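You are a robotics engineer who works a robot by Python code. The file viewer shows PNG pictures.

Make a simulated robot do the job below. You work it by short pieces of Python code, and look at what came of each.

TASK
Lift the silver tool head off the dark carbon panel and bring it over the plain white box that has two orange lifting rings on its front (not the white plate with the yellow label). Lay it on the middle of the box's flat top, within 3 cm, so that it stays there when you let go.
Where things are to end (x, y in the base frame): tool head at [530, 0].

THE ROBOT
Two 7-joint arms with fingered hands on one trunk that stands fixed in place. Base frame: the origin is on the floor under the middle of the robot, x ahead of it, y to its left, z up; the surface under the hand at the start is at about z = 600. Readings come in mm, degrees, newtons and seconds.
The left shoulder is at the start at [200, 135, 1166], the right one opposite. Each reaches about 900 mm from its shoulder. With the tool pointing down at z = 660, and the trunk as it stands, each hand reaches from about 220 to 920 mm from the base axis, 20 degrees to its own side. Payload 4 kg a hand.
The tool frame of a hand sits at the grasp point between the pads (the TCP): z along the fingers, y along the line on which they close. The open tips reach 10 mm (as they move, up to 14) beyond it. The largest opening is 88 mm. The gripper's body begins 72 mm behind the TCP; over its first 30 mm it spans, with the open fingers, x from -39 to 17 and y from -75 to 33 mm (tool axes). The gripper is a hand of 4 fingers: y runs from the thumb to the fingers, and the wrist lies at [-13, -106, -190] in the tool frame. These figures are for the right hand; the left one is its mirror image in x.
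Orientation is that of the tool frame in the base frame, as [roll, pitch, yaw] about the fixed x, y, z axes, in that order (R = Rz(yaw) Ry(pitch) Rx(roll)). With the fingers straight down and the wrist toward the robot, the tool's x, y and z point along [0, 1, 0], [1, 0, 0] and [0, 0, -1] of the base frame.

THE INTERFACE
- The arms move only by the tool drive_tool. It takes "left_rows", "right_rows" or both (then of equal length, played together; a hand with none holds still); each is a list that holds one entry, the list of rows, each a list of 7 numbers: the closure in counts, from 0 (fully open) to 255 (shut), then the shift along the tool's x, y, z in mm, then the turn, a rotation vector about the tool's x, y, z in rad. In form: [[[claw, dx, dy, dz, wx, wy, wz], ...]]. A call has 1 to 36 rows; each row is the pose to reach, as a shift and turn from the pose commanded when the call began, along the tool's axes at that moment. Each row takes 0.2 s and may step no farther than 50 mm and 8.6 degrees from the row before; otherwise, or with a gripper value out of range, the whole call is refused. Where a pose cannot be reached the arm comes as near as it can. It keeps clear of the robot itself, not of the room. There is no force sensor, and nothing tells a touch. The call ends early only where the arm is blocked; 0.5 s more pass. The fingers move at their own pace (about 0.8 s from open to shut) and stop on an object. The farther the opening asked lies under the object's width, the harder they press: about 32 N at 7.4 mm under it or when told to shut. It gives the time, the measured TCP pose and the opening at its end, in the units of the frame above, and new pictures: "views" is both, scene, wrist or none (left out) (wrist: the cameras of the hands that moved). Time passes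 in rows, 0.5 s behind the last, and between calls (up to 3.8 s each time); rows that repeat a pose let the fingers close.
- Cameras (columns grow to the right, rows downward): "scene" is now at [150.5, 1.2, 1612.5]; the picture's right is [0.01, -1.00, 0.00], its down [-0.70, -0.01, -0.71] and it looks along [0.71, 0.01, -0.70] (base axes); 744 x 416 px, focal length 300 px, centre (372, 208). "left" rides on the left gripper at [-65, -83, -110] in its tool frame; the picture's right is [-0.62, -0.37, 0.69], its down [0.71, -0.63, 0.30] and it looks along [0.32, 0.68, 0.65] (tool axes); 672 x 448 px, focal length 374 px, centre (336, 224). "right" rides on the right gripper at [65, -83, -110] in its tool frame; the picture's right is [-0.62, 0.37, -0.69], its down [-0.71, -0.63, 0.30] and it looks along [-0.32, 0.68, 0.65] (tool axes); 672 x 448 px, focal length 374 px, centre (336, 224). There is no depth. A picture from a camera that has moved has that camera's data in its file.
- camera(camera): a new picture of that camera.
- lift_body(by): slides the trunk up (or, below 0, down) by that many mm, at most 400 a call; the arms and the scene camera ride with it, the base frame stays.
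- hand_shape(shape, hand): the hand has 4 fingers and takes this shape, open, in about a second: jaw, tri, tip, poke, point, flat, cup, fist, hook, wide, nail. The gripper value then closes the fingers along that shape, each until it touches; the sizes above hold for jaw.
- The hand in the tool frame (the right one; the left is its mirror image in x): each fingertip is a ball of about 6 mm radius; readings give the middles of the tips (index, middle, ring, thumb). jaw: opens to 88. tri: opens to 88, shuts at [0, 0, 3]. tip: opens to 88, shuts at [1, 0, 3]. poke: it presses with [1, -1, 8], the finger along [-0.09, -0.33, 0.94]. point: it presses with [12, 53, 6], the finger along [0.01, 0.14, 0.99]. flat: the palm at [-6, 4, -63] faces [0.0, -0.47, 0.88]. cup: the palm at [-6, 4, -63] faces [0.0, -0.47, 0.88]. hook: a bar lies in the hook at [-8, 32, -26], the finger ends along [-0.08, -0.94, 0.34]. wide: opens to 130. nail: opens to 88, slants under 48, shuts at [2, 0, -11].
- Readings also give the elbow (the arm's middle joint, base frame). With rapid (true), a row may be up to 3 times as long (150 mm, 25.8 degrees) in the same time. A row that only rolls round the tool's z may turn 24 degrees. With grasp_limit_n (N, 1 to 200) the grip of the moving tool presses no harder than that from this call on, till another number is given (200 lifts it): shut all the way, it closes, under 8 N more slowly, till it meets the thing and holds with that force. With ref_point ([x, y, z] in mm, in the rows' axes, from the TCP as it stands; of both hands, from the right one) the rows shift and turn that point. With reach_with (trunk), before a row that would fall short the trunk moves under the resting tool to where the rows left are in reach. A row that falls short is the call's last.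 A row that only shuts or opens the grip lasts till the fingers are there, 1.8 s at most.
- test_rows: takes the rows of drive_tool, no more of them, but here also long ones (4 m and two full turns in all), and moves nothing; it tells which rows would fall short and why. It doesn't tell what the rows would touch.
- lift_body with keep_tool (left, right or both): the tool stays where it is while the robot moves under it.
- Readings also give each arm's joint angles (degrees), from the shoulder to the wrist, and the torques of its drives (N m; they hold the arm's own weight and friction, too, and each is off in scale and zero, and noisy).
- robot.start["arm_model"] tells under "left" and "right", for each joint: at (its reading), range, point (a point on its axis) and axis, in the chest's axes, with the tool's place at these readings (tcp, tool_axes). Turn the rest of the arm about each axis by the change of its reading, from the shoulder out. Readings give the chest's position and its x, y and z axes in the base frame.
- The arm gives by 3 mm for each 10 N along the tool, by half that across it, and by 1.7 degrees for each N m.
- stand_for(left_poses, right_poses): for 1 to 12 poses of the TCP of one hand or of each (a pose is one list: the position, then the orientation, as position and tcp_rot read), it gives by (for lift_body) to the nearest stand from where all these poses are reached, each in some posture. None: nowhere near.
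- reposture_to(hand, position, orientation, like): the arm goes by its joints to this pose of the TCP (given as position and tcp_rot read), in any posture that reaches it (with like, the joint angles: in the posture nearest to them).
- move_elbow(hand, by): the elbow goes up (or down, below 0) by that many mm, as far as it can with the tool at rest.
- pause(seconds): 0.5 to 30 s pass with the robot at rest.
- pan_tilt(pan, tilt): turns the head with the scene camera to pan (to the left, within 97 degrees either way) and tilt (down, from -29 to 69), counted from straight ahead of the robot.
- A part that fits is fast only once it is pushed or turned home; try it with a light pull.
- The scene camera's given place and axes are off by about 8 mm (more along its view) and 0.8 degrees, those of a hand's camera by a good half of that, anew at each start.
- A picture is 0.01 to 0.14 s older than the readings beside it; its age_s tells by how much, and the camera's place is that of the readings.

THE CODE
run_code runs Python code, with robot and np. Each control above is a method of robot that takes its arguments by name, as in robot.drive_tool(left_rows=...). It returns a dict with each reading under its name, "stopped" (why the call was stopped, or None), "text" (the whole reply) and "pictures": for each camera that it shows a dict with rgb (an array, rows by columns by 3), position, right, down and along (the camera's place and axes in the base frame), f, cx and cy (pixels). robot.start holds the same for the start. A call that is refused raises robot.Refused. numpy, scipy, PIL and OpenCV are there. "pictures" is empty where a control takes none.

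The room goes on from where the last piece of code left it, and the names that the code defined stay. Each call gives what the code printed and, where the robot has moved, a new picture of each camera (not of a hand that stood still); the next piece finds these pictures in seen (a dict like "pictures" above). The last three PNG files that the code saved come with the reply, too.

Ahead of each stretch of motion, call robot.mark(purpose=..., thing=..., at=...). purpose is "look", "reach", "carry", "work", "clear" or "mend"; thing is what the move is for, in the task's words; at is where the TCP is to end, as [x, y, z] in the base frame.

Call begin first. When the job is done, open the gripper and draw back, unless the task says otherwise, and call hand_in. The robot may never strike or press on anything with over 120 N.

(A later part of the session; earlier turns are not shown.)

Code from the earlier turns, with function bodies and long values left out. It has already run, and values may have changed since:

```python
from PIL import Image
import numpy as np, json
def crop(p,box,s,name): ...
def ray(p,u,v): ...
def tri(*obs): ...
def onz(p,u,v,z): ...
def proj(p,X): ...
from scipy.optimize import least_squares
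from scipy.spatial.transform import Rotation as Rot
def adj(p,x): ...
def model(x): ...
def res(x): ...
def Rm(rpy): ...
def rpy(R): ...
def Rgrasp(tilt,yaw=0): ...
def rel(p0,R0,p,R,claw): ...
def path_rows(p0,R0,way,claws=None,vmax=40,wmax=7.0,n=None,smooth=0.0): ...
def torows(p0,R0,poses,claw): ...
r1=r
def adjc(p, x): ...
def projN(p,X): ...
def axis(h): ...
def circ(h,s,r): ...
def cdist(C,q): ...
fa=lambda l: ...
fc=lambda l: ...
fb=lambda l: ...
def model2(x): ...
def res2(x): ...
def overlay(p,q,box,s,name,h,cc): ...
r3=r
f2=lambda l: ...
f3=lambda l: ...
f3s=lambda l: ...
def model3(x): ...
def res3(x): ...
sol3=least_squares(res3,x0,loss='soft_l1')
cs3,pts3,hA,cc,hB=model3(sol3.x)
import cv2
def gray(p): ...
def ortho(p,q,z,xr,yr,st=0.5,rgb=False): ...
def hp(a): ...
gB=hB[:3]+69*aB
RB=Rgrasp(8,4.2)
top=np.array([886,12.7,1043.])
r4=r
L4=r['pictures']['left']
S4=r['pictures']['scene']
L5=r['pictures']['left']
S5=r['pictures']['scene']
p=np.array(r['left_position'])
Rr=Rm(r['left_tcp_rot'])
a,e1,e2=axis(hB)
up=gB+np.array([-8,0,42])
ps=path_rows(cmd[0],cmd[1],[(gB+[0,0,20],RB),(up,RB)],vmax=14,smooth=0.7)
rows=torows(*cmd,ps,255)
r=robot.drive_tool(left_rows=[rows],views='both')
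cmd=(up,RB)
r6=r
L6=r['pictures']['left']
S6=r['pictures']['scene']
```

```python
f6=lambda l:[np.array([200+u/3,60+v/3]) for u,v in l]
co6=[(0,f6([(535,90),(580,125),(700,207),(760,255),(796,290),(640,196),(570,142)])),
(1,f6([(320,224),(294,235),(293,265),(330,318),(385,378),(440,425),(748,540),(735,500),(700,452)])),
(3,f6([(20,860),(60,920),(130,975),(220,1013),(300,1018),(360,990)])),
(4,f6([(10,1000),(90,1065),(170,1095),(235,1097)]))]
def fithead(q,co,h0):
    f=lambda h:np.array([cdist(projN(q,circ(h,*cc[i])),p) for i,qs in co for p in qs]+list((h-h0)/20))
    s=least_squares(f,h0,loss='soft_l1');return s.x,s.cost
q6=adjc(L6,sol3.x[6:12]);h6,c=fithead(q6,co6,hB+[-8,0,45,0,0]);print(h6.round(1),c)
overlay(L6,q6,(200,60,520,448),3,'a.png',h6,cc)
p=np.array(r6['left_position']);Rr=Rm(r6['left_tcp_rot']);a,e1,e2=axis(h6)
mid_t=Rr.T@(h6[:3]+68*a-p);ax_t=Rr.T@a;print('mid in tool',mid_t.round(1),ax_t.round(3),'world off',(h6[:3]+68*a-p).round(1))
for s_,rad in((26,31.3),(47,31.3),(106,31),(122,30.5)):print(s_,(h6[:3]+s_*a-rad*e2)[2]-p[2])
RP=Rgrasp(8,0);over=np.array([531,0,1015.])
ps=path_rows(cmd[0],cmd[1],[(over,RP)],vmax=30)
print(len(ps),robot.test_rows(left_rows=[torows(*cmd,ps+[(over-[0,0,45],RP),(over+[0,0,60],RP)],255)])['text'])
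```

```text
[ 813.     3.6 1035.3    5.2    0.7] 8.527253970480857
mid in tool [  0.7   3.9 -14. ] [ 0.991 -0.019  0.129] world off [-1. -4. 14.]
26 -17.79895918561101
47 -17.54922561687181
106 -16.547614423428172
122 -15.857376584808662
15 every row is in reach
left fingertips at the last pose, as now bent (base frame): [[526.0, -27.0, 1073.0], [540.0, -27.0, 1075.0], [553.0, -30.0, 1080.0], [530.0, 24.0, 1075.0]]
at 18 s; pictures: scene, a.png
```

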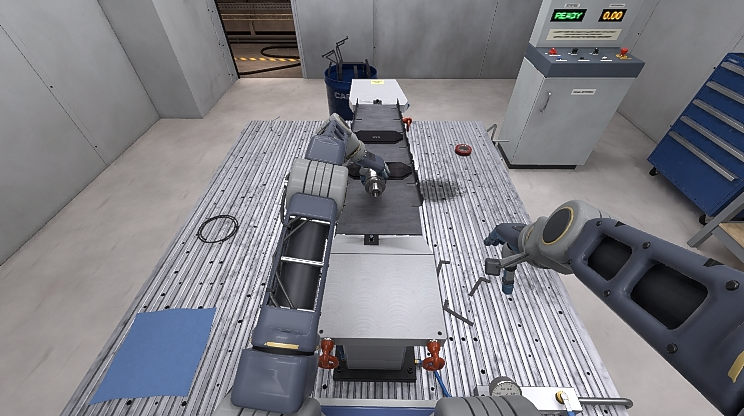

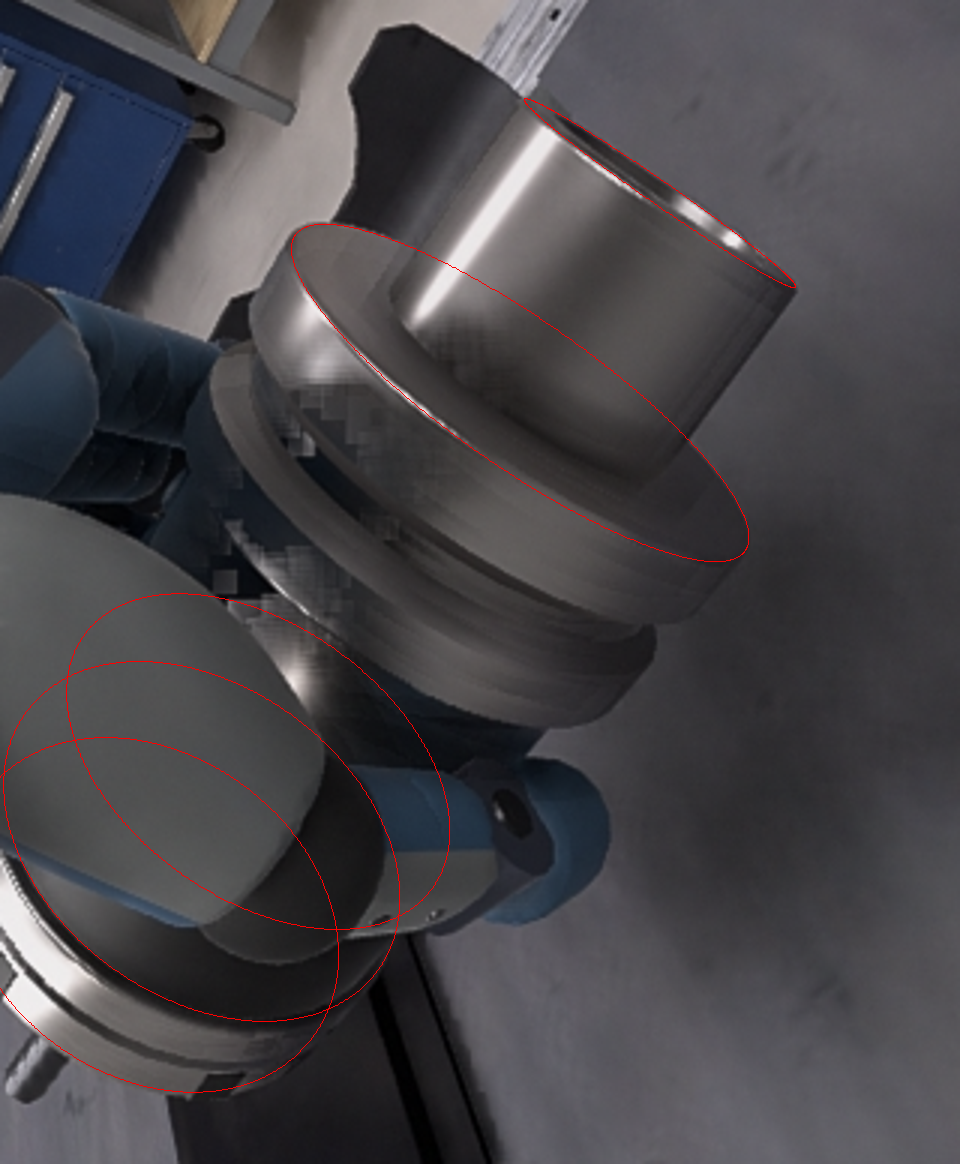

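```python
RP=Rgrasp(7,-0.5);over=np.array([531,2,1015.])
robot.mark(purpose='carry',thing='silver tool head',at=[float(a) for a in over])
ps=path_rows(cmd[0],cmd[1],[(np.array([700,8,1024.]),Rgrasp(7.5,2)),(over,RP)],vmax=28,smooth=2)
r=robot.drive_tool(left_rows=[torows(*cmd,ps,255)],views='both');print(r['text']);cmd=(over,RP);r7=r
L7=r['pictures']['left'];S7=r['pictures']['scene']
crop(L7,(0,0,672,448),2,'a.png');crop(S7,(290,200,470,380),5,'c.png')
```

```text
time: 21.1
left_position: [530.9, 2.0, 1017.7]
left_tcp_rot: [-179.8, -7.1, -0.8]
left_gripper_width: 37.2
left_shape: jaw
left_fingertips: [[-4.9, 27.1, 3.0], [8.9, 27.0, 2.7], [22.3, 29.8, -0.5], [-0.6, -24.2, 1.2]]
left_joint angles: [-9.3, 21.3, -5.1, 136.4, 74.9, 39.8, -155.4]
left_joint torques: [-0.15, -16.76, 0.68, -5.7, 0.9, 1.79, 0.0]
left_elbow: [364.5, 109.2, 1490.9]
right_position: [465.2, -215.0, 1177.6]
right_tcp_rot: [-179.9, 0.1, 90.0]
right_gripper_width: 87.6
right_shape: jaw
right_fingertips: [[5.4, 48.5, 2.0], [-8.7, 49.9, 3.0], [-22.9, 49.6, 0.4], [-0.2, -50.2, 0.9]]
right_joint angles: [-3.1, -25.4, -24.2, 146.3, 7.7, 22.6, -28.3]
right_joint torques: [0.18, 0.46, 0.49, -5.83, 0.13, -0.44, 0.0]
right_elbow: [79.8, -156.3, 1507.7]
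left joints allow a turn about the tool's z of: [190.0, -30.0]
trunk travel left (down, up): [-621.0, 149.0]
chest position: [201.9, 0.4, 1166.4]
chest axes: [[1.0, 0.0, -0.0014], [0.0, 1.0, 0.0001], [0.0014, -0.0001, 1.0]]
head pan, tilt: [0.8, 44.6]
at 21 s; pictures: scene, left, a.png, c.png
```

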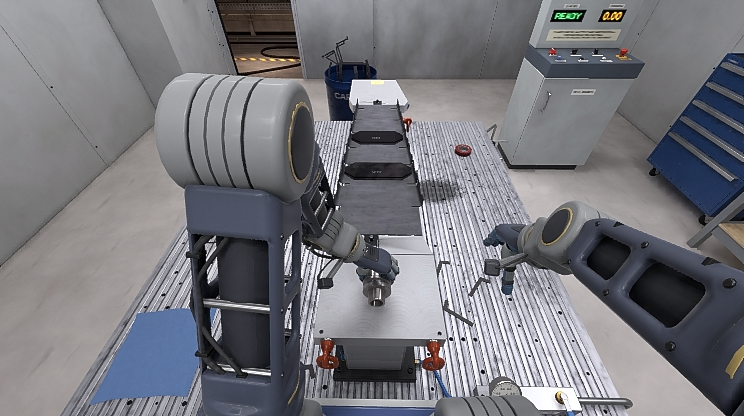

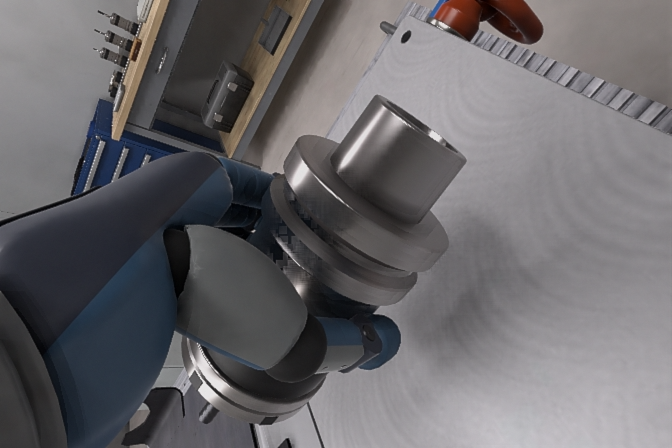

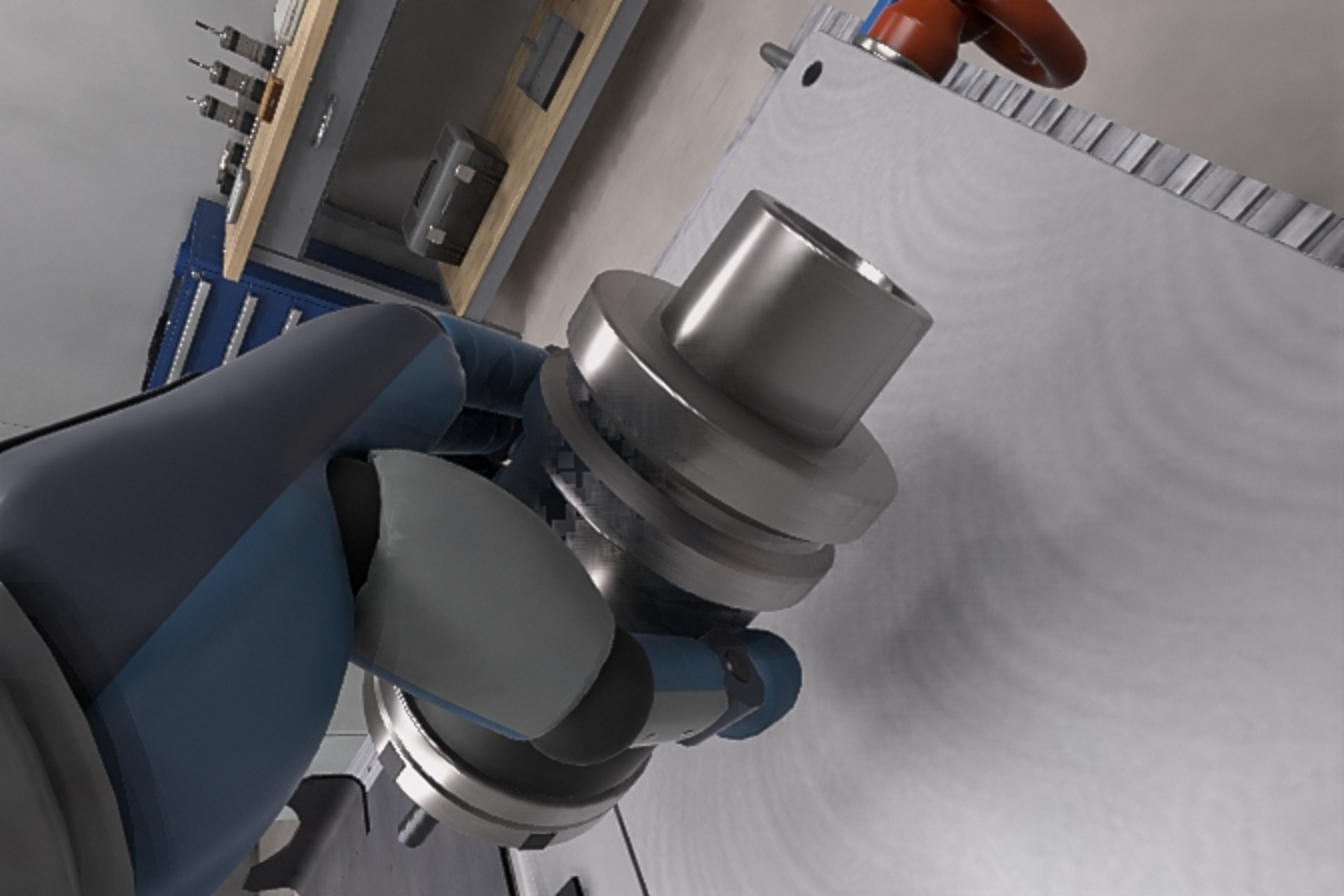

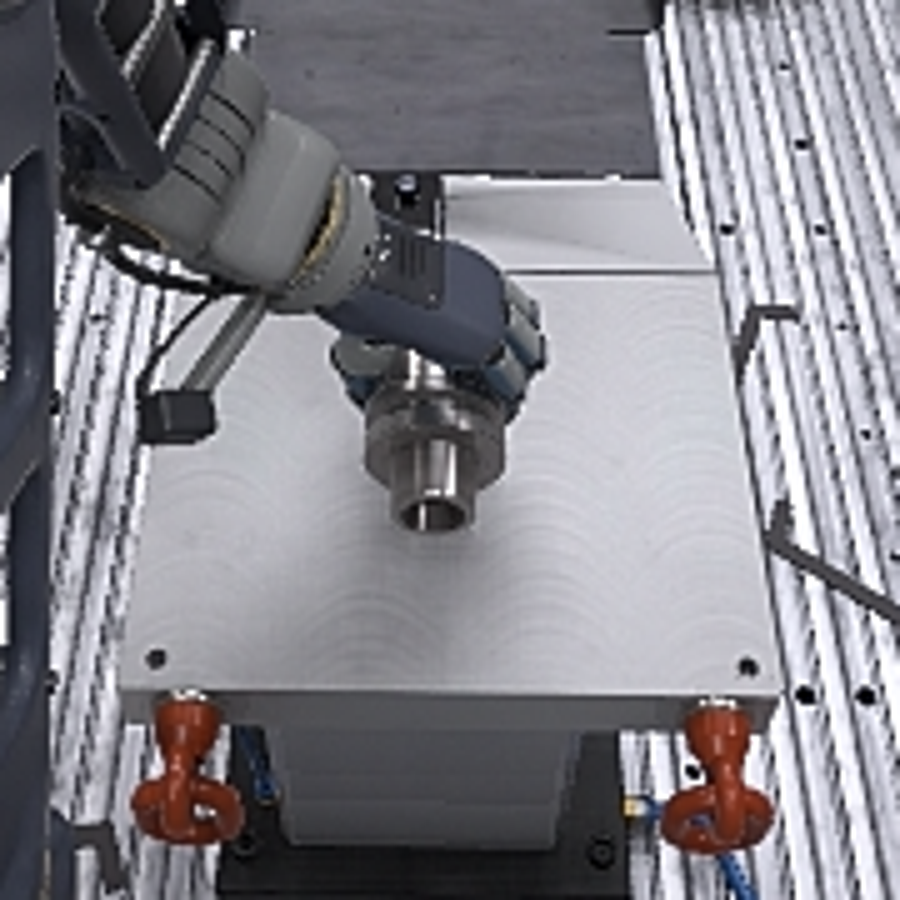

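```python
crop(L7,(370,0,470,70),10,'a.png');crop(L7,(240,380,340,448),10,'b.png');crop(L7,(572,80,672,150),10,'c.png')
```

```text
at 21 s; pictures: a.png, b.png, c.png
```

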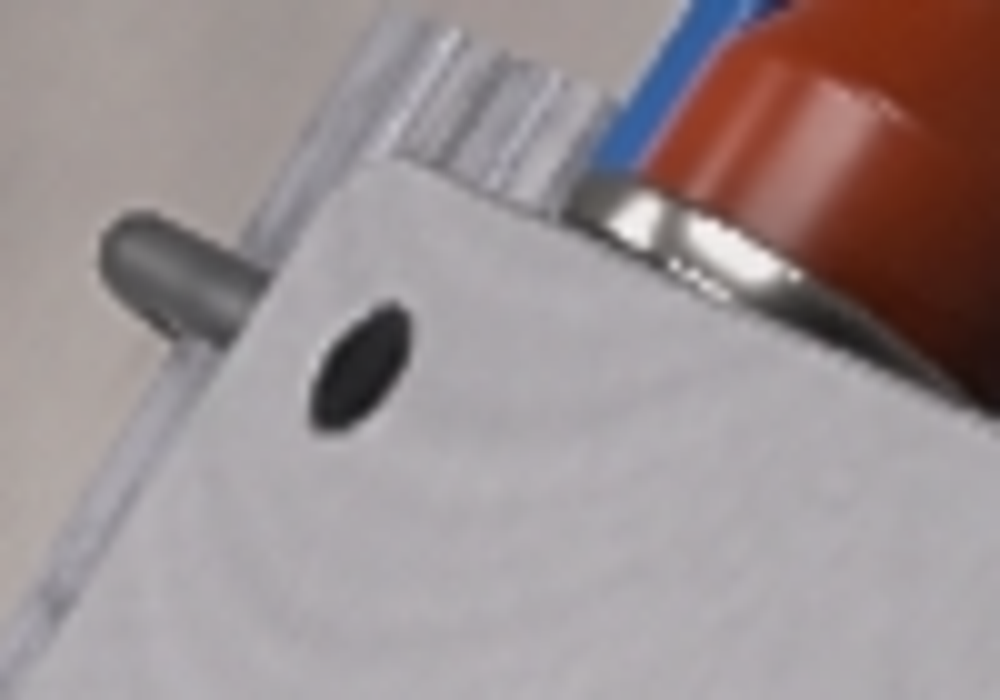

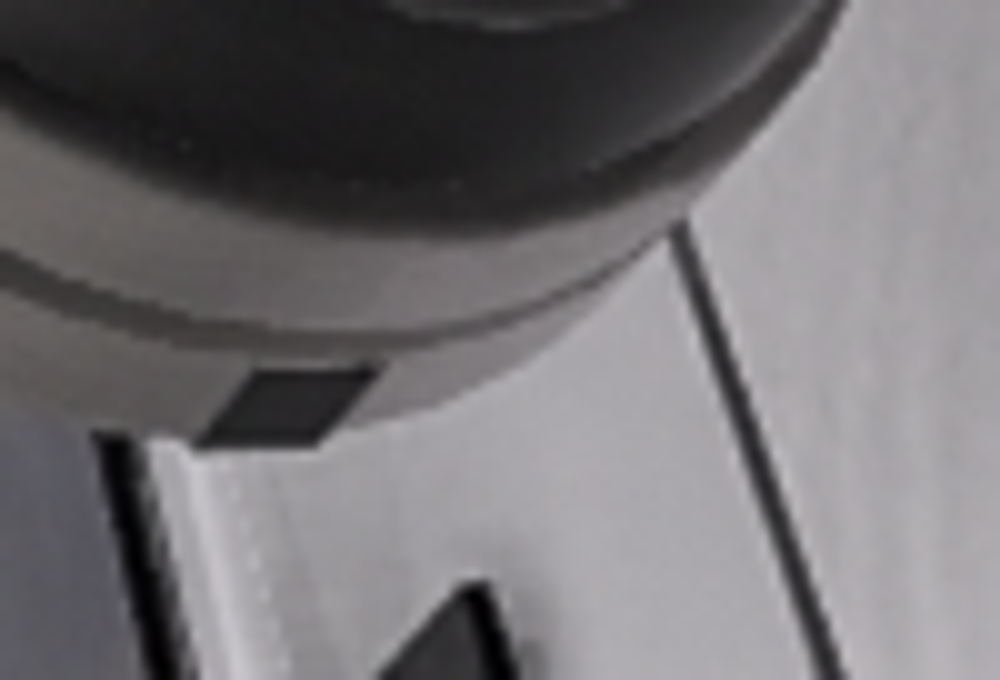

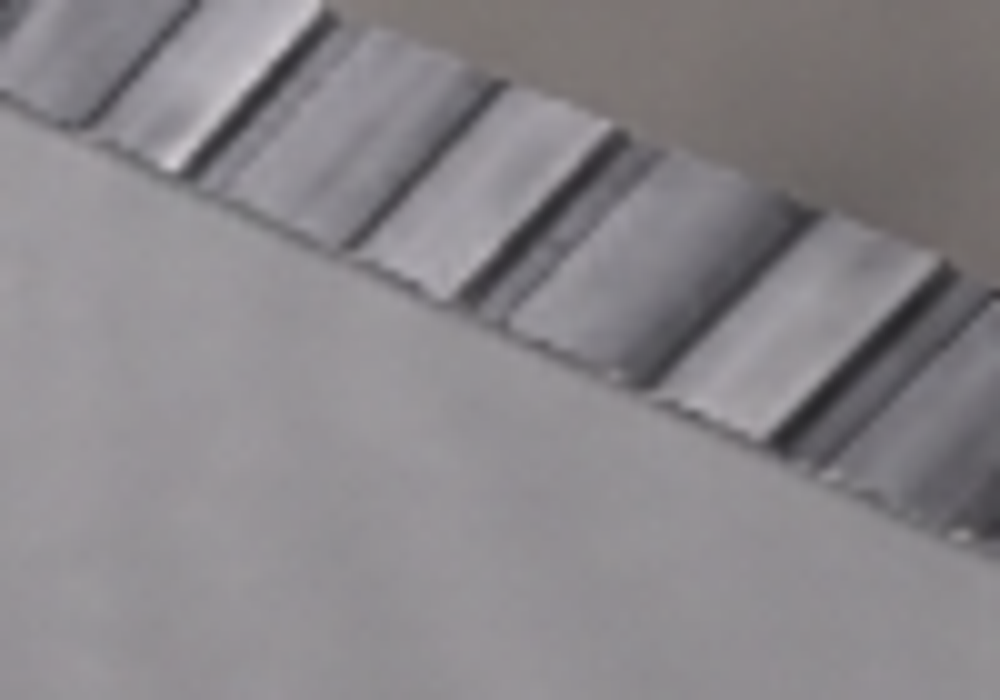

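```python
def model4(x):
    cs,pts,h,cc,hB=model3(x)
    cs['L7']=adjc(L7,x[6:12]);cs['S7']=adjc(S7,x[0:6])
    z=x[20];pts['hole']=np.r_[x[56:58],z]
    return cs,pts
obs4=[('L7','hole',370+36.1,36.8),('S','hole',290+748/5,210+614/5),('S7','hole',290+748/5,200+666/5),('L7','nr',370+36.8,14.5),('L7','tr',240+47.2,380+58)]
lines=[('L7','nl','nr',(572,89.5)),('L7','nl','nr',(572+99,80+55.5)),('L7','nl','nr',(470,41.8)),('L7','fl','fr',(240+68.5,380+22.5)),('L7','fl','fr',(240+83.5,448)),('L7','nr','fr',(370+22.5,35.5)),('L7','nr','fr',(372,70)),
('L','fl','fr',(671.5,85.5)),('R','fl','fr',(72.5,0.5)),('L7','pl','pr',(240+9.5,380+44)),('L7','pl','pr',(240+14.5,448))]
def res4(x,w=1):
    cs,pts=model4(x);r=list(res3(x[:56]))
    for c,k,u,v in obs4:r+=list((proj(cs[c],pts[k])-[u,v])/(0.8 if k=='hole' else 1.5))
    for c,k1,k2,q in lines:
        o,d=ray(cs[c],*q);n=np.cross(pts[k1]-o,pts[k2]-o);n/=np.linalg.norm(n);r.append(n@d*374/1.0)
    r.append((x[26]-961)/2)
    return np.array(r)
sol4=least_squares(res4,np.r_[sol3.x,435,-135],loss='soft_l1');print(sol4.cost)
cs4,pts4=model4(sol4.x);print(sol4.x[:18].round(2));print(sol4.x[18:39].round(1),sol4.x[51:56].round(1))
print(np.sqrt(np.diag(np.linalg.inv(sol4.jac.T@sol4.jac))).round(1)[18:34]);print(res4(sol4.x)[-22:].round(1))
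_,_,_,cc4,_=model3(sol4.x[:56])
f7=lambda l:[np.array([u/2,v/2]) for u,v in l]
co7=[(0,f7([(757,190),(790,208),(860,258),(905,291),(932,320),(830,255),(780,217)])),
(1,f7([(615,270),(597,280),(596,300),(625,340),(660,378),(695,408),(896,485),(888,458),(862,422)])),
(3,f7([(405,700),(430,740),(470,775),(530,803),(580,808),(620,788)])),
(4,f7([(365,720),(400,790),(460,832),(515,848)]))]
cc_old=cc;cc=cc4
h7,c=fithead(cs4['L7'],co7,np.array([462,-2,1031,0,0.]));print(h7.round(1),c)
a,e1,e2=axis(h7);p=np.array(r7['left_position'])
print('mid',h7[:3]+68*a)
for s_,rad in((26,cc[1][1]),(47,cc[1][1]),(106,cc[3][1]),(122,cc[4][1])):print(s_,(h7[:3]+s_*a-rad*e2)[2],(h7[:3]+s_*a-rad*e2)[2]-p[2])
overlay(L7,cs4['L7'],(170,60,520,448),3,'a.png',h7,cc)
overlay(S7,cs4['S7'],(335,240,425,330),10,'b.png',h7,cc)
```

```text
35.22688608148218
[ -1.66  -3.13 -11.6    0.5   -0.27   0.     0.83   3.33  -4.68  -0.06   0.32  -0.08   0.22   5.16   4.3   -0.65   0.23  -0.12]
[534.5  -7.7 957.6 114.6 146.6   0.1 181.  124.6 962.  144.2  20.7 960.2  24.1 838.2  -1.2 989.6 699.6  16.2 972.6  -0.1  -0.6] [823.3   7.5 990.5   4.1  -0.4]
[0.7 1.4 2.5 0.9 0.9 0.2 1.8 1.  2.  1.6 0.4 2.9 0.8 1.1 0.9 2.1]
[-0.1  0.1  0.   0.1 -0.1  0.3  0.1 -0.8 -0.7  0.1  0.1 -0.1  0.4  0.7  0.1  0.6 -0.1  0.2 -0.8 -0.2 -0.5  0.5]
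[ 463.    -1.1 1031.3   -0.4    0.7] 9.581081180378487
mid [ 531.02673641   -1.58498385 1032.13442631]
26 999.9988515437624 -17.70114845623766
47 1000.2605548903489 -17.43944510965116
106 1001.2857971101568 -16.414202889843295
122 1002.3393571501367 -15.360642849863325
at 21 s; pictures: a.png, b.png
```

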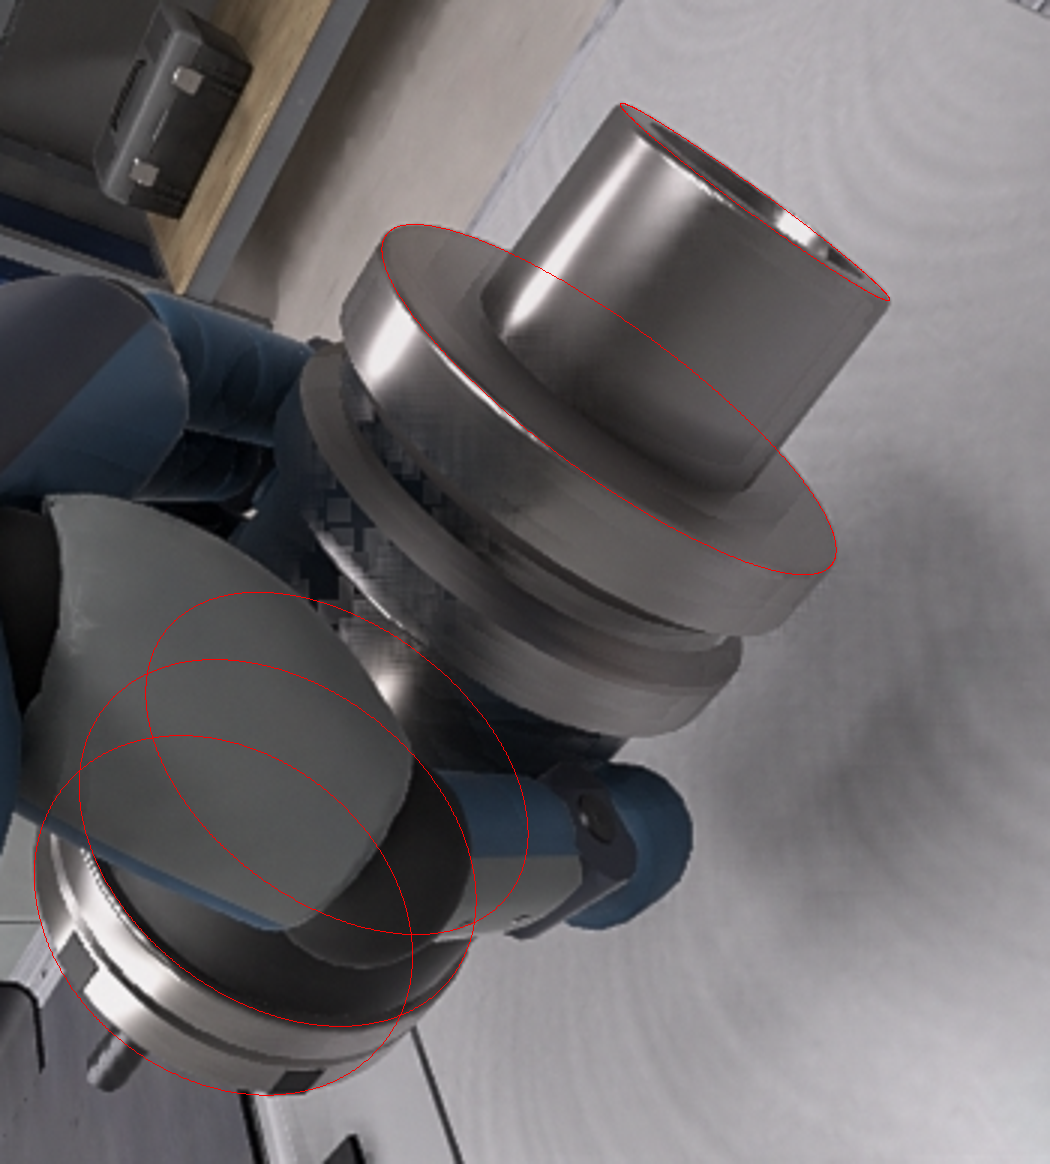

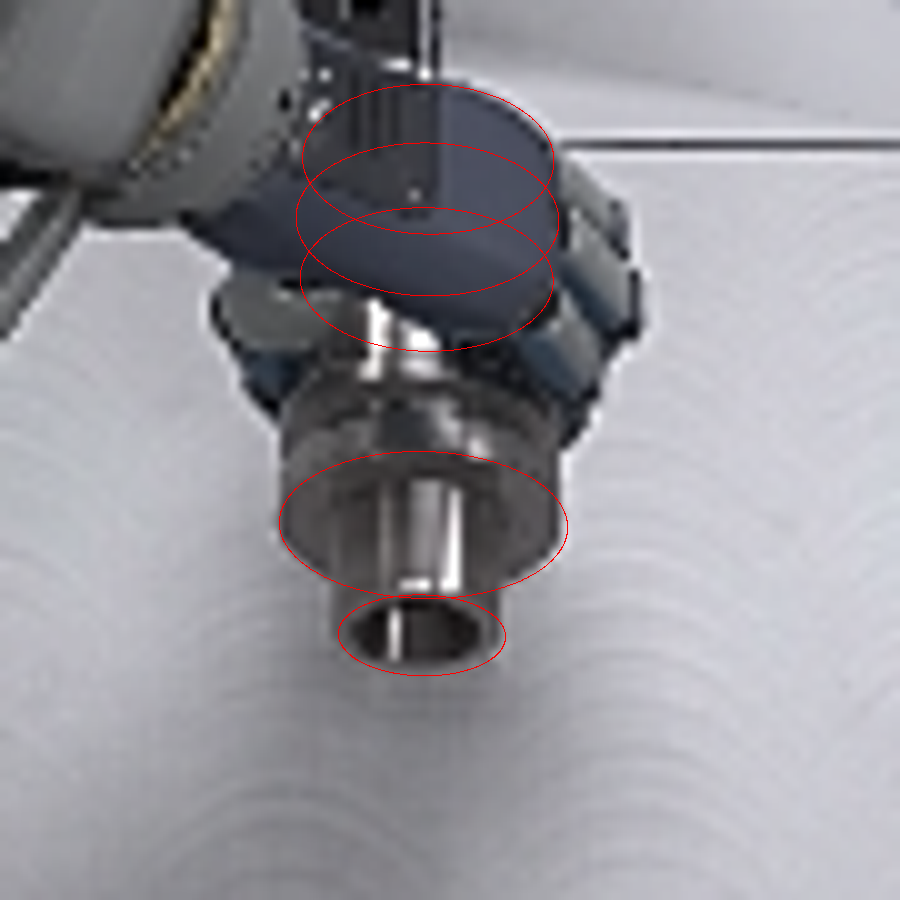

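```python
RD=Rgrasp(6.4,-0.5);dn=np.array([531,1.0,971.0])
robot.mark(purpose='carry',thing='silver tool head',at=[float(a) for a in dn])
fr=[0.07,0.25,0.48,0.69,0.84,0.93,0.98,1.0]
ps=[(cmd[0]+(dn-cmd[0])*f,Rgrasp(7-0.6*min(1,f*1.5),-0.5)) for f in fr]
r=robot.drive_tool(left_rows=[torows(*cmd,ps,255)],views='both');print(r['text']);cmd=(dn,RD);r8=r
L8=r['pictures']['left'];S8=r['pictures']['scene']
crop(L7,(170,60,520,448),3,'a.png');crop(L8,(170,60,520,448),3,'b.png')
```

```text
time: 22.8
left_position: [531.7, 2.7, 973.8]
left_tcp_rot: [-179.8, -6.2, -0.6]
left_gripper_width: 36.8
left_shape: jaw
left_fingertips: [[-4.9, 27.1, 3.0], [8.9, 27.0, 2.7], [22.3, 29.8, -0.5], [-0.6, -24.2, 1.2]]
left_joint angles: [-7.7, 29.0, -3.2, 136.4, 83.6, 38.1, -166.3]
left_joint torques: [0.28, -17.94, 1.02, -4.56, 0.47, 2.05, -0.02]
left_elbow: [406.8, 107.8, 1466.2]
right_position: [465.2, -215.0, 1177.7]
right_tcp_rot: [-179.9, 0.1, 90.0]
right_gripper_width: 87.6
right_shape: jaw
right_fingertips: [[5.4, 48.5, 2.0], [-8.7, 49.9, 3.0], [-22.9, 49.6, 0.4], [-0.2, -50.2, 0.9]]
right_joint angles: [-3.1, -25.4, -24.2, 146.3, 7.7, 22.6, -28.3]
right_joint torques: [-0.07, 0.75, 0.5, -5.82, 0.15, -0.44, 0.0]
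right_elbow: [79.8, -156.3, 1507.7]
left joints allow a turn about the tool's z of: [190.0, -30.0]
trunk travel left (down, up): [-621.0, 149.0]
chest position: [202.0, 0.4, 1166.4]
chest axes: [[1.0, 0.0, -0.0014], [0.0, 1.0, 0.0001], [0.0014, -0.0001, 1.0]]
head pan, tilt: [0.8, 44.6]
at 23 s; pictures: scene, left, a.png, b.png
```

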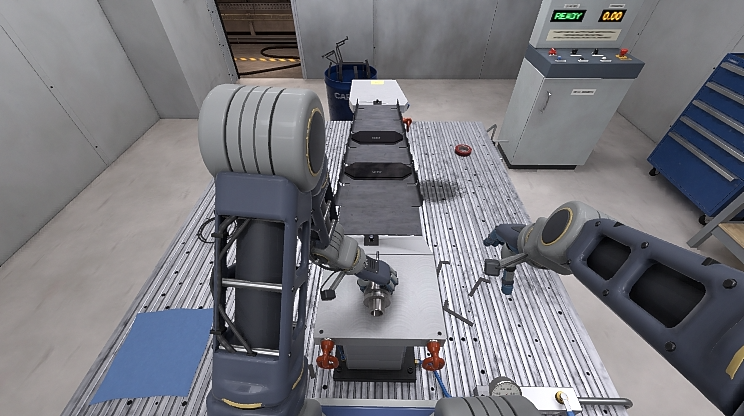

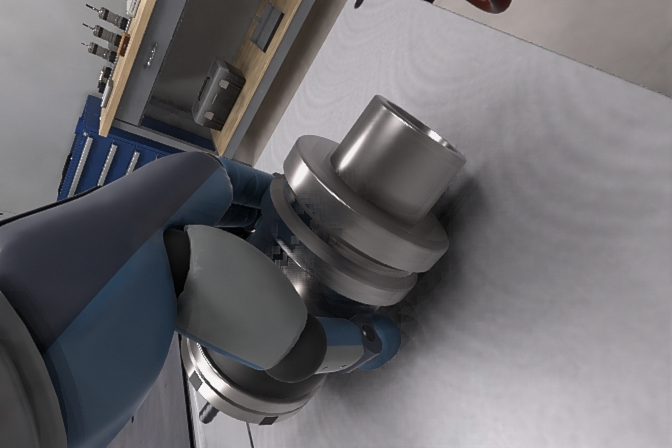

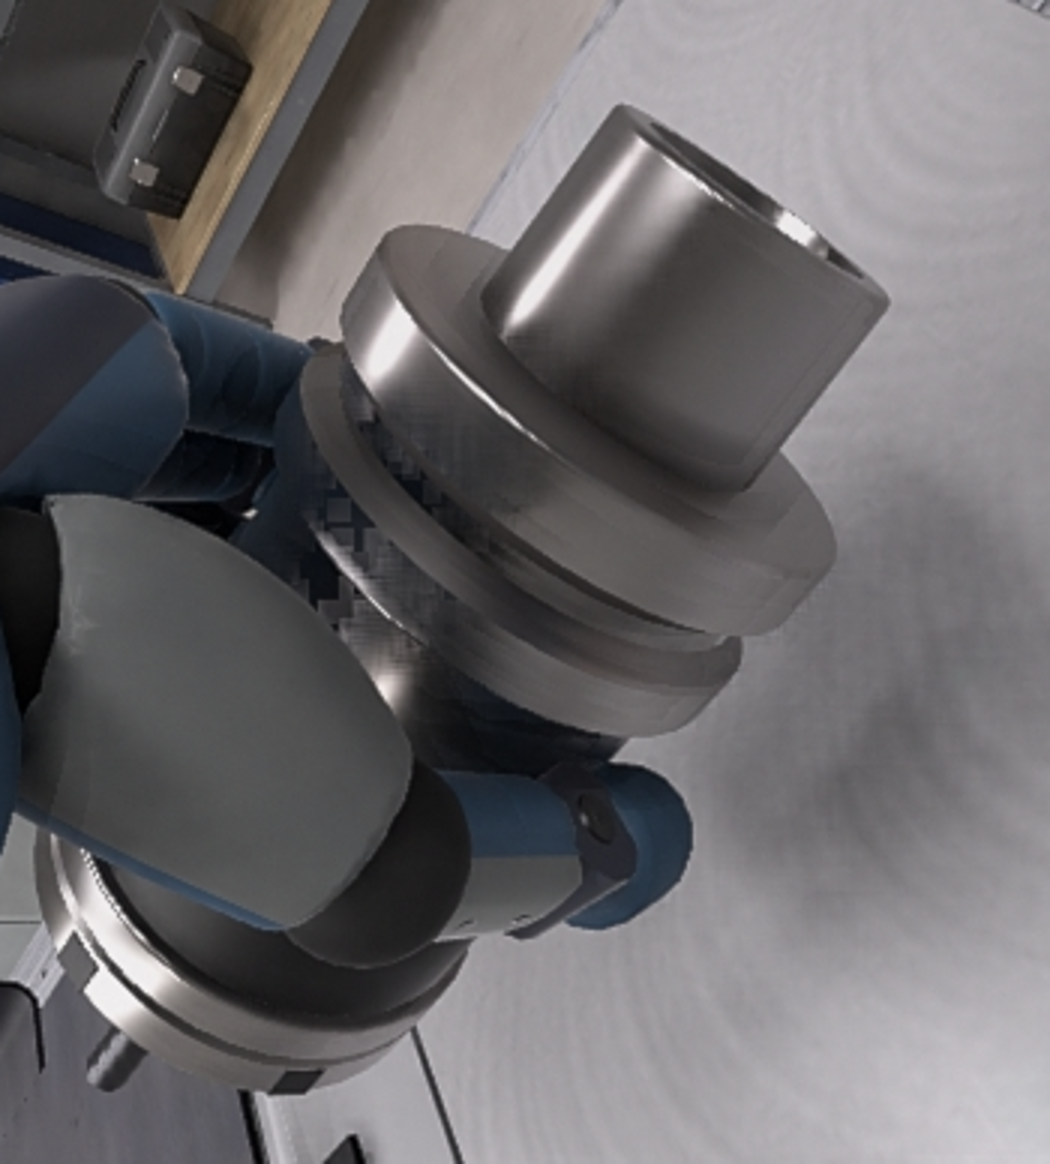

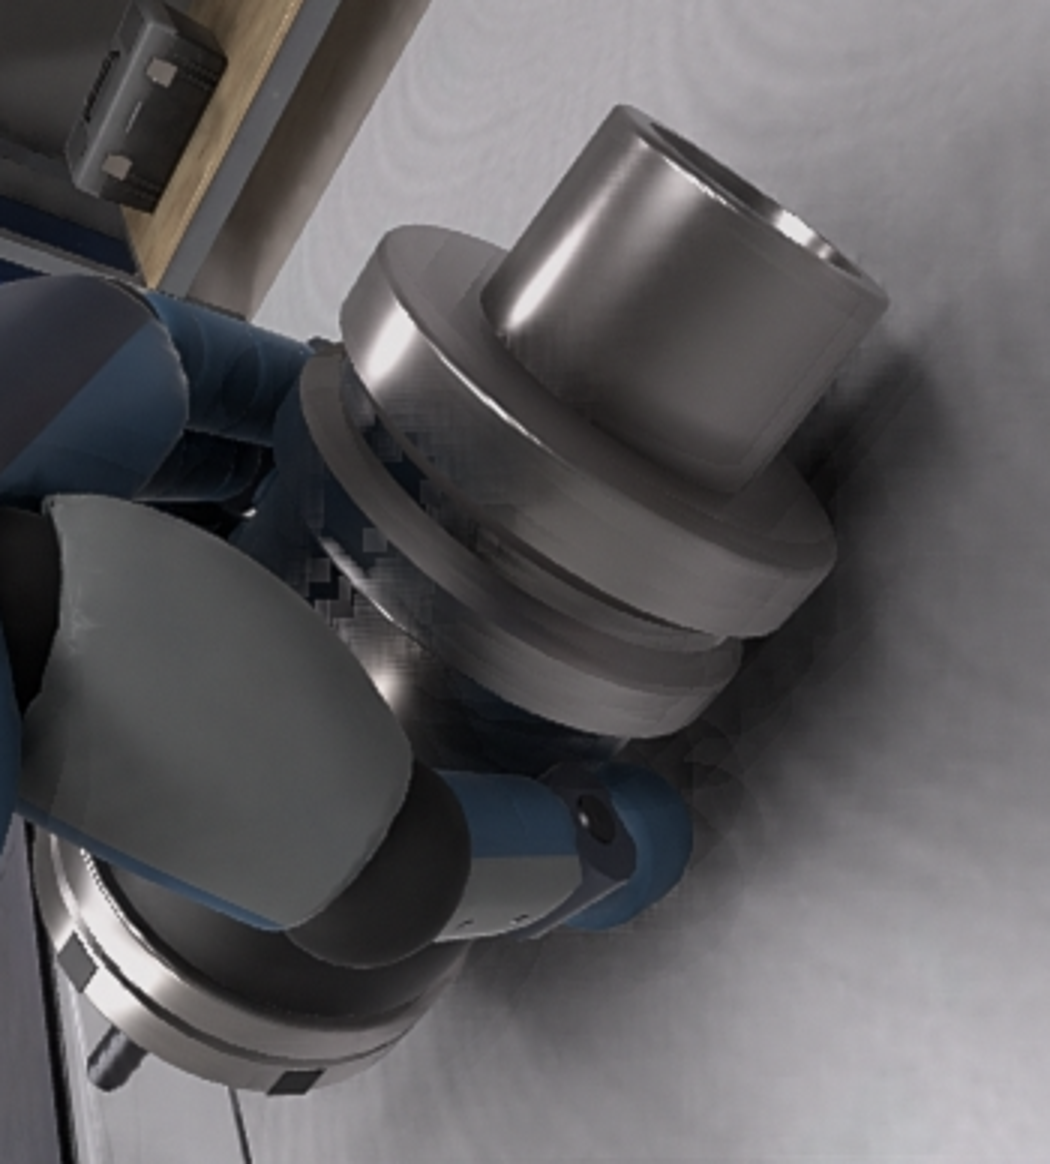

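```python
x=sol4.x
def camload(p,r_,cmdp=None): return adjc(p,x[6:12])
q7,q8=adjc(L7,x[6:12]),adjc(L8,x[6:12])
for xr,yr in(((425,470),(-110,40)),((470,600),(40,70)),((440,560),(-130,-70))):
    out=[]
    for z in np.arange(940,970,.5):
        A,ma=ortho(L7,q7,z,xr,yr);B,mb=ortho(L8,q8,z,xr,yr)
        m=cv2.erode((ma&mb).astype(np.uint8),np.ones((21,21)))>0
        out.append((round(float(np.corrcoef(hp(A)[m],hp(B)[m])[0,1]),2) if m.sum()>300 else 0,z,int(m.sum())))
    print(xr,yr,max(out))
ims=[ortho(p,q,955,(400,700),(-170,110),0.5,True)[0] for p,q in((L7,q7),(L8,q8))]
Image.fromarray(np.hstack(ims)).save('a.png')
crop(L8,(330,0,430,70),10,'b.png');crop(L8,(572,50,672,120),10,'c.png')
am=robot.start['arm_model']['left']
def jac(rd):
    dq=np.radians(np.array(rd['left_joint angles'])-am['at']);T=np.eye(4);P_=[];A_=[]
    for i in range(7):
        a=np.array(am['axis'][i]);p=np.array(am['point'][i]);P_.append(T[:3,:3]@p+T[:3,3]);A_.append(T[:3,:3]@a)
        M=np.eye(4);M[:3,:3]=Rot.from_rotvec(a*dq[i]).as_matrix();M[:3,3]=p-M[:3,:3]@p;T=T@M
    t=T[:3,:3]@am['tcp']+T[:3,3]
    return np.array([np.cross(A_[i],t-P_[i])[2] for i in range(7)])/1000,P_,A_,t
D=[robot.start,r1,r3,r4,r6,r7,r8]
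for rd in D: print(jac(rd)[0].round(3),rd['left_joint torques'])
```

```text
(425, 470) (-110, 40) (0.24, np.float64(941.5), 25963)
(470, 600) (40, 70) (0.8, np.float64(963.0), 8473)
(440, 560) (-130, -70) (0.08, np.float64(958.5), 28800)
[-0.    -0.337  0.026 -0.404  0.04  -0.087  0.008] [-0.05, -3.21, 0.74, -6.16, 0.18, -0.44, -0.06]
[ 0.    -0.679  0.028 -0.346  0.104 -0.001 -0.   ] [-0.43, -21.03, -0.57, -5.5, 0.46, 0.0, -0.1]
[ 0.    -0.697  0.047 -0.35   0.103 -0.003 -0.   ] [-0.07, -21.4, -0.32, -6.19, 0.45, 0.13, -0.04]
[ 0.    -0.697  0.049 -0.328  0.1    0.011  0.004] [-0.28, -23.11, -0.16, -5.51, 0.52, 0.0, -0.13]
[ 0.    -0.689  0.042 -0.33   0.1    0.009  0.003] [-0.12, -31.96, 0.27, -11.03, 1.97, 0.28, 0.04]
[ 0.    -0.346  0.028 -0.174  0.04   0.089  0.004] [-0.15, -16.76, 0.68, -5.7, 0.9, 1.79, 0.0]
[ 0.    -0.344  0.043 -0.133  0.027  0.099  0.004] [0.28, -17.94, 1.02, -4.56, 0.47, 2.05, -0.02]
at 23 s; pictures: a.png, b.png, c.png
```

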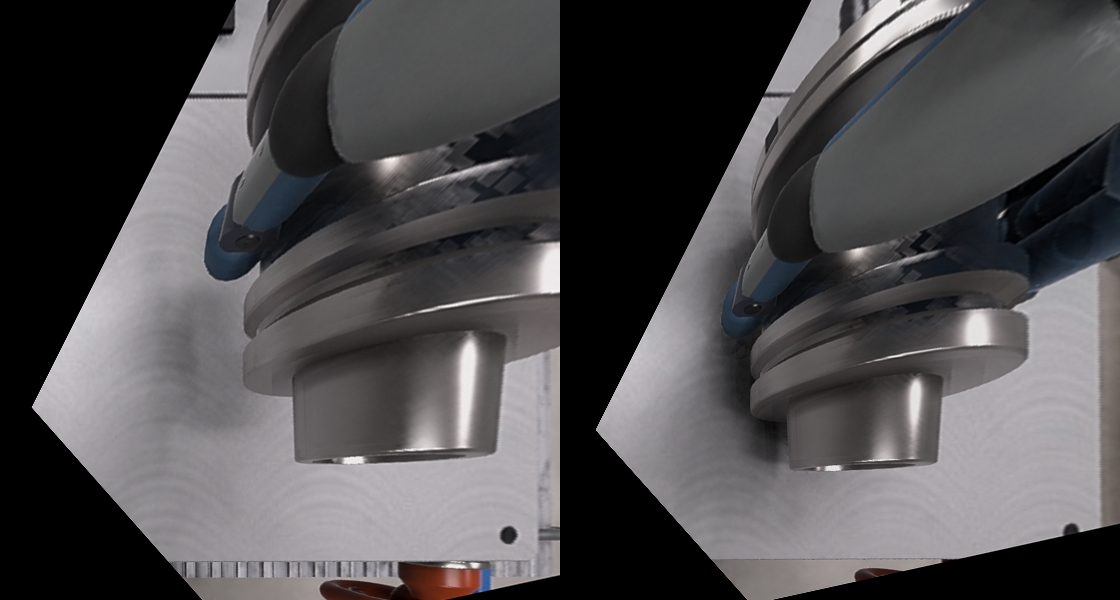

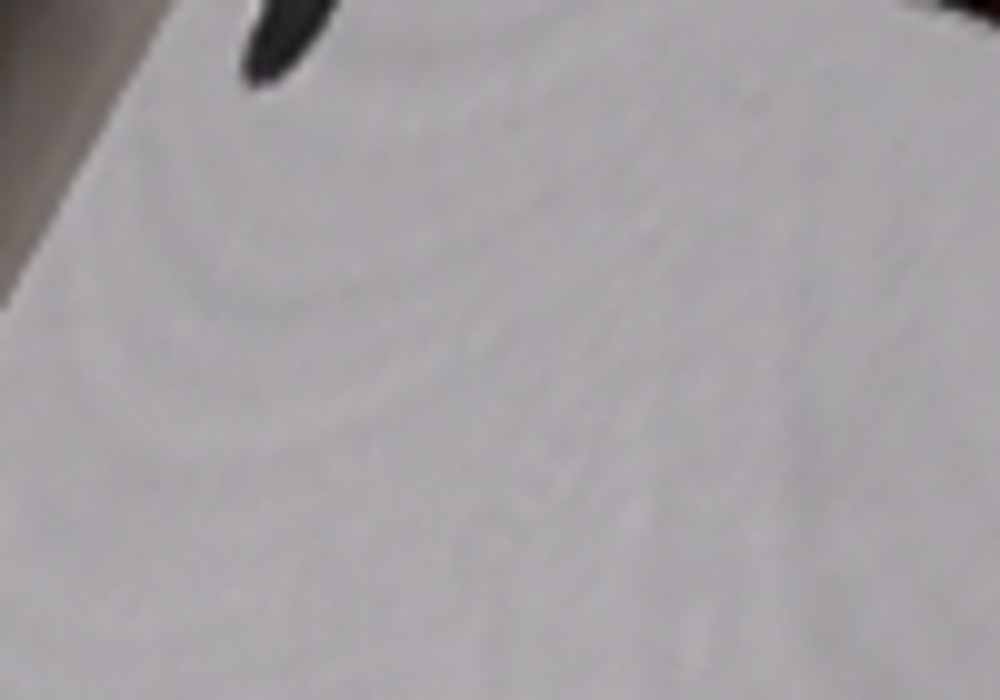

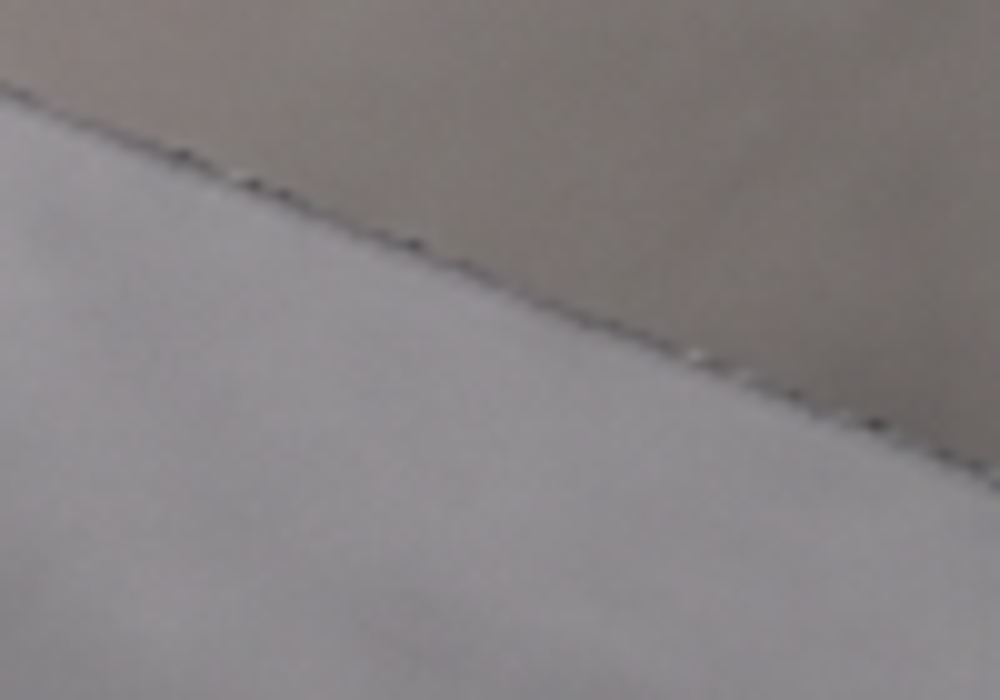

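```python
dn2=dn-[0,0,4]
robot.mark(purpose='carry',thing='silver tool head',at=[float(a) for a in dn2])
ps=[(dn-[0,0,d],RD) for d in(2,4)]
r=robot.drive_tool(left_rows=[torows(*cmd,ps,255)],views='both');cmd=(dn2,RD);r9=r
for k in('left_position','left_tcp_rot','left_gripper_width','left_fingertips','left_joint angles','left_joint torques'):print(k,r[k])
print(r['left_joint torques'][5]/jac(r)[0][5])
```

```text
left_position [530.9, 1.0, 973.6]
left_tcp_rot [-179.9, -6.4, -0.5]
left_gripper_width 37.1
left_fingertips [[-4.7, 25.3, 3.3], [8.9, 27.0, 2.7], [22.3, 29.8, -0.5], [-0.6, -24.2, 1.2]]
left_joint angles [-7.6, 29.2, -3.1, 136.4, 84.3, 38.1, -167.0]
left_joint torques [-0.65, -13.89, 1.54, -2.66, 0.2, 1.39, -0.07]
13.99217991948396
at 23 s; pictures: scene
```

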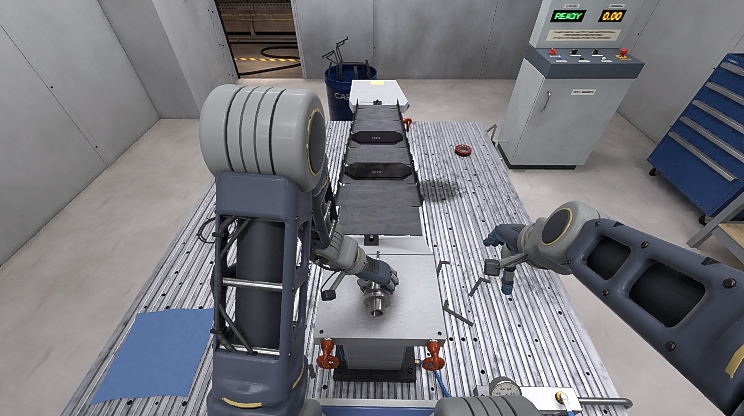

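```python
rel_p=dn2+[0,0,5]
robot.mark(purpose='clear',thing='silver tool head',at=[float(a) for a in rel_p])
rows=[[float(v) for v in rel(*cmd,dn2+[0,0,d],RD,c)] for c,d in((150,0.5),(130,1.5),(108,3),(80,4),(42,5),(0,5))]
r=robot.drive_tool(left_rows=[rows],views='both');cmd=(rel_p,RD);r10=r
for k in('time','left_position','left_tcp_rot','left_gripper_width','left_fingertips','left_joint angles','left_joint torques'):print(k,r[k])
L10=r['pictures']['left'];S10=r['pictures']['scene']
crop(L10,(170,60,520,448),3,'a.png');crop(S10,(290,200,470,380),5,'c.png')
```

```text
time 25.6
left_position [531.6, 1.4, 973.7]
left_tcp_rot [-179.9, -6.3, -0.6]
left_gripper_width 85.9
left_fingertips [[-5.3, 49.2, 2.0], [9.0, 49.6, 3.3], [22.6, 49.2, -0.2], [-0.1, -51.1, 1.5]]
left_joint angles [-7.7, 29.1, -3.0, 136.5, 83.9, 38.0, -166.6]
left_joint torques [-0.01, -12.48, 0.15, -2.34, 0.09, 0.53, -0.05]
at 26 s; pictures: scene, left, a.png, c.png
```

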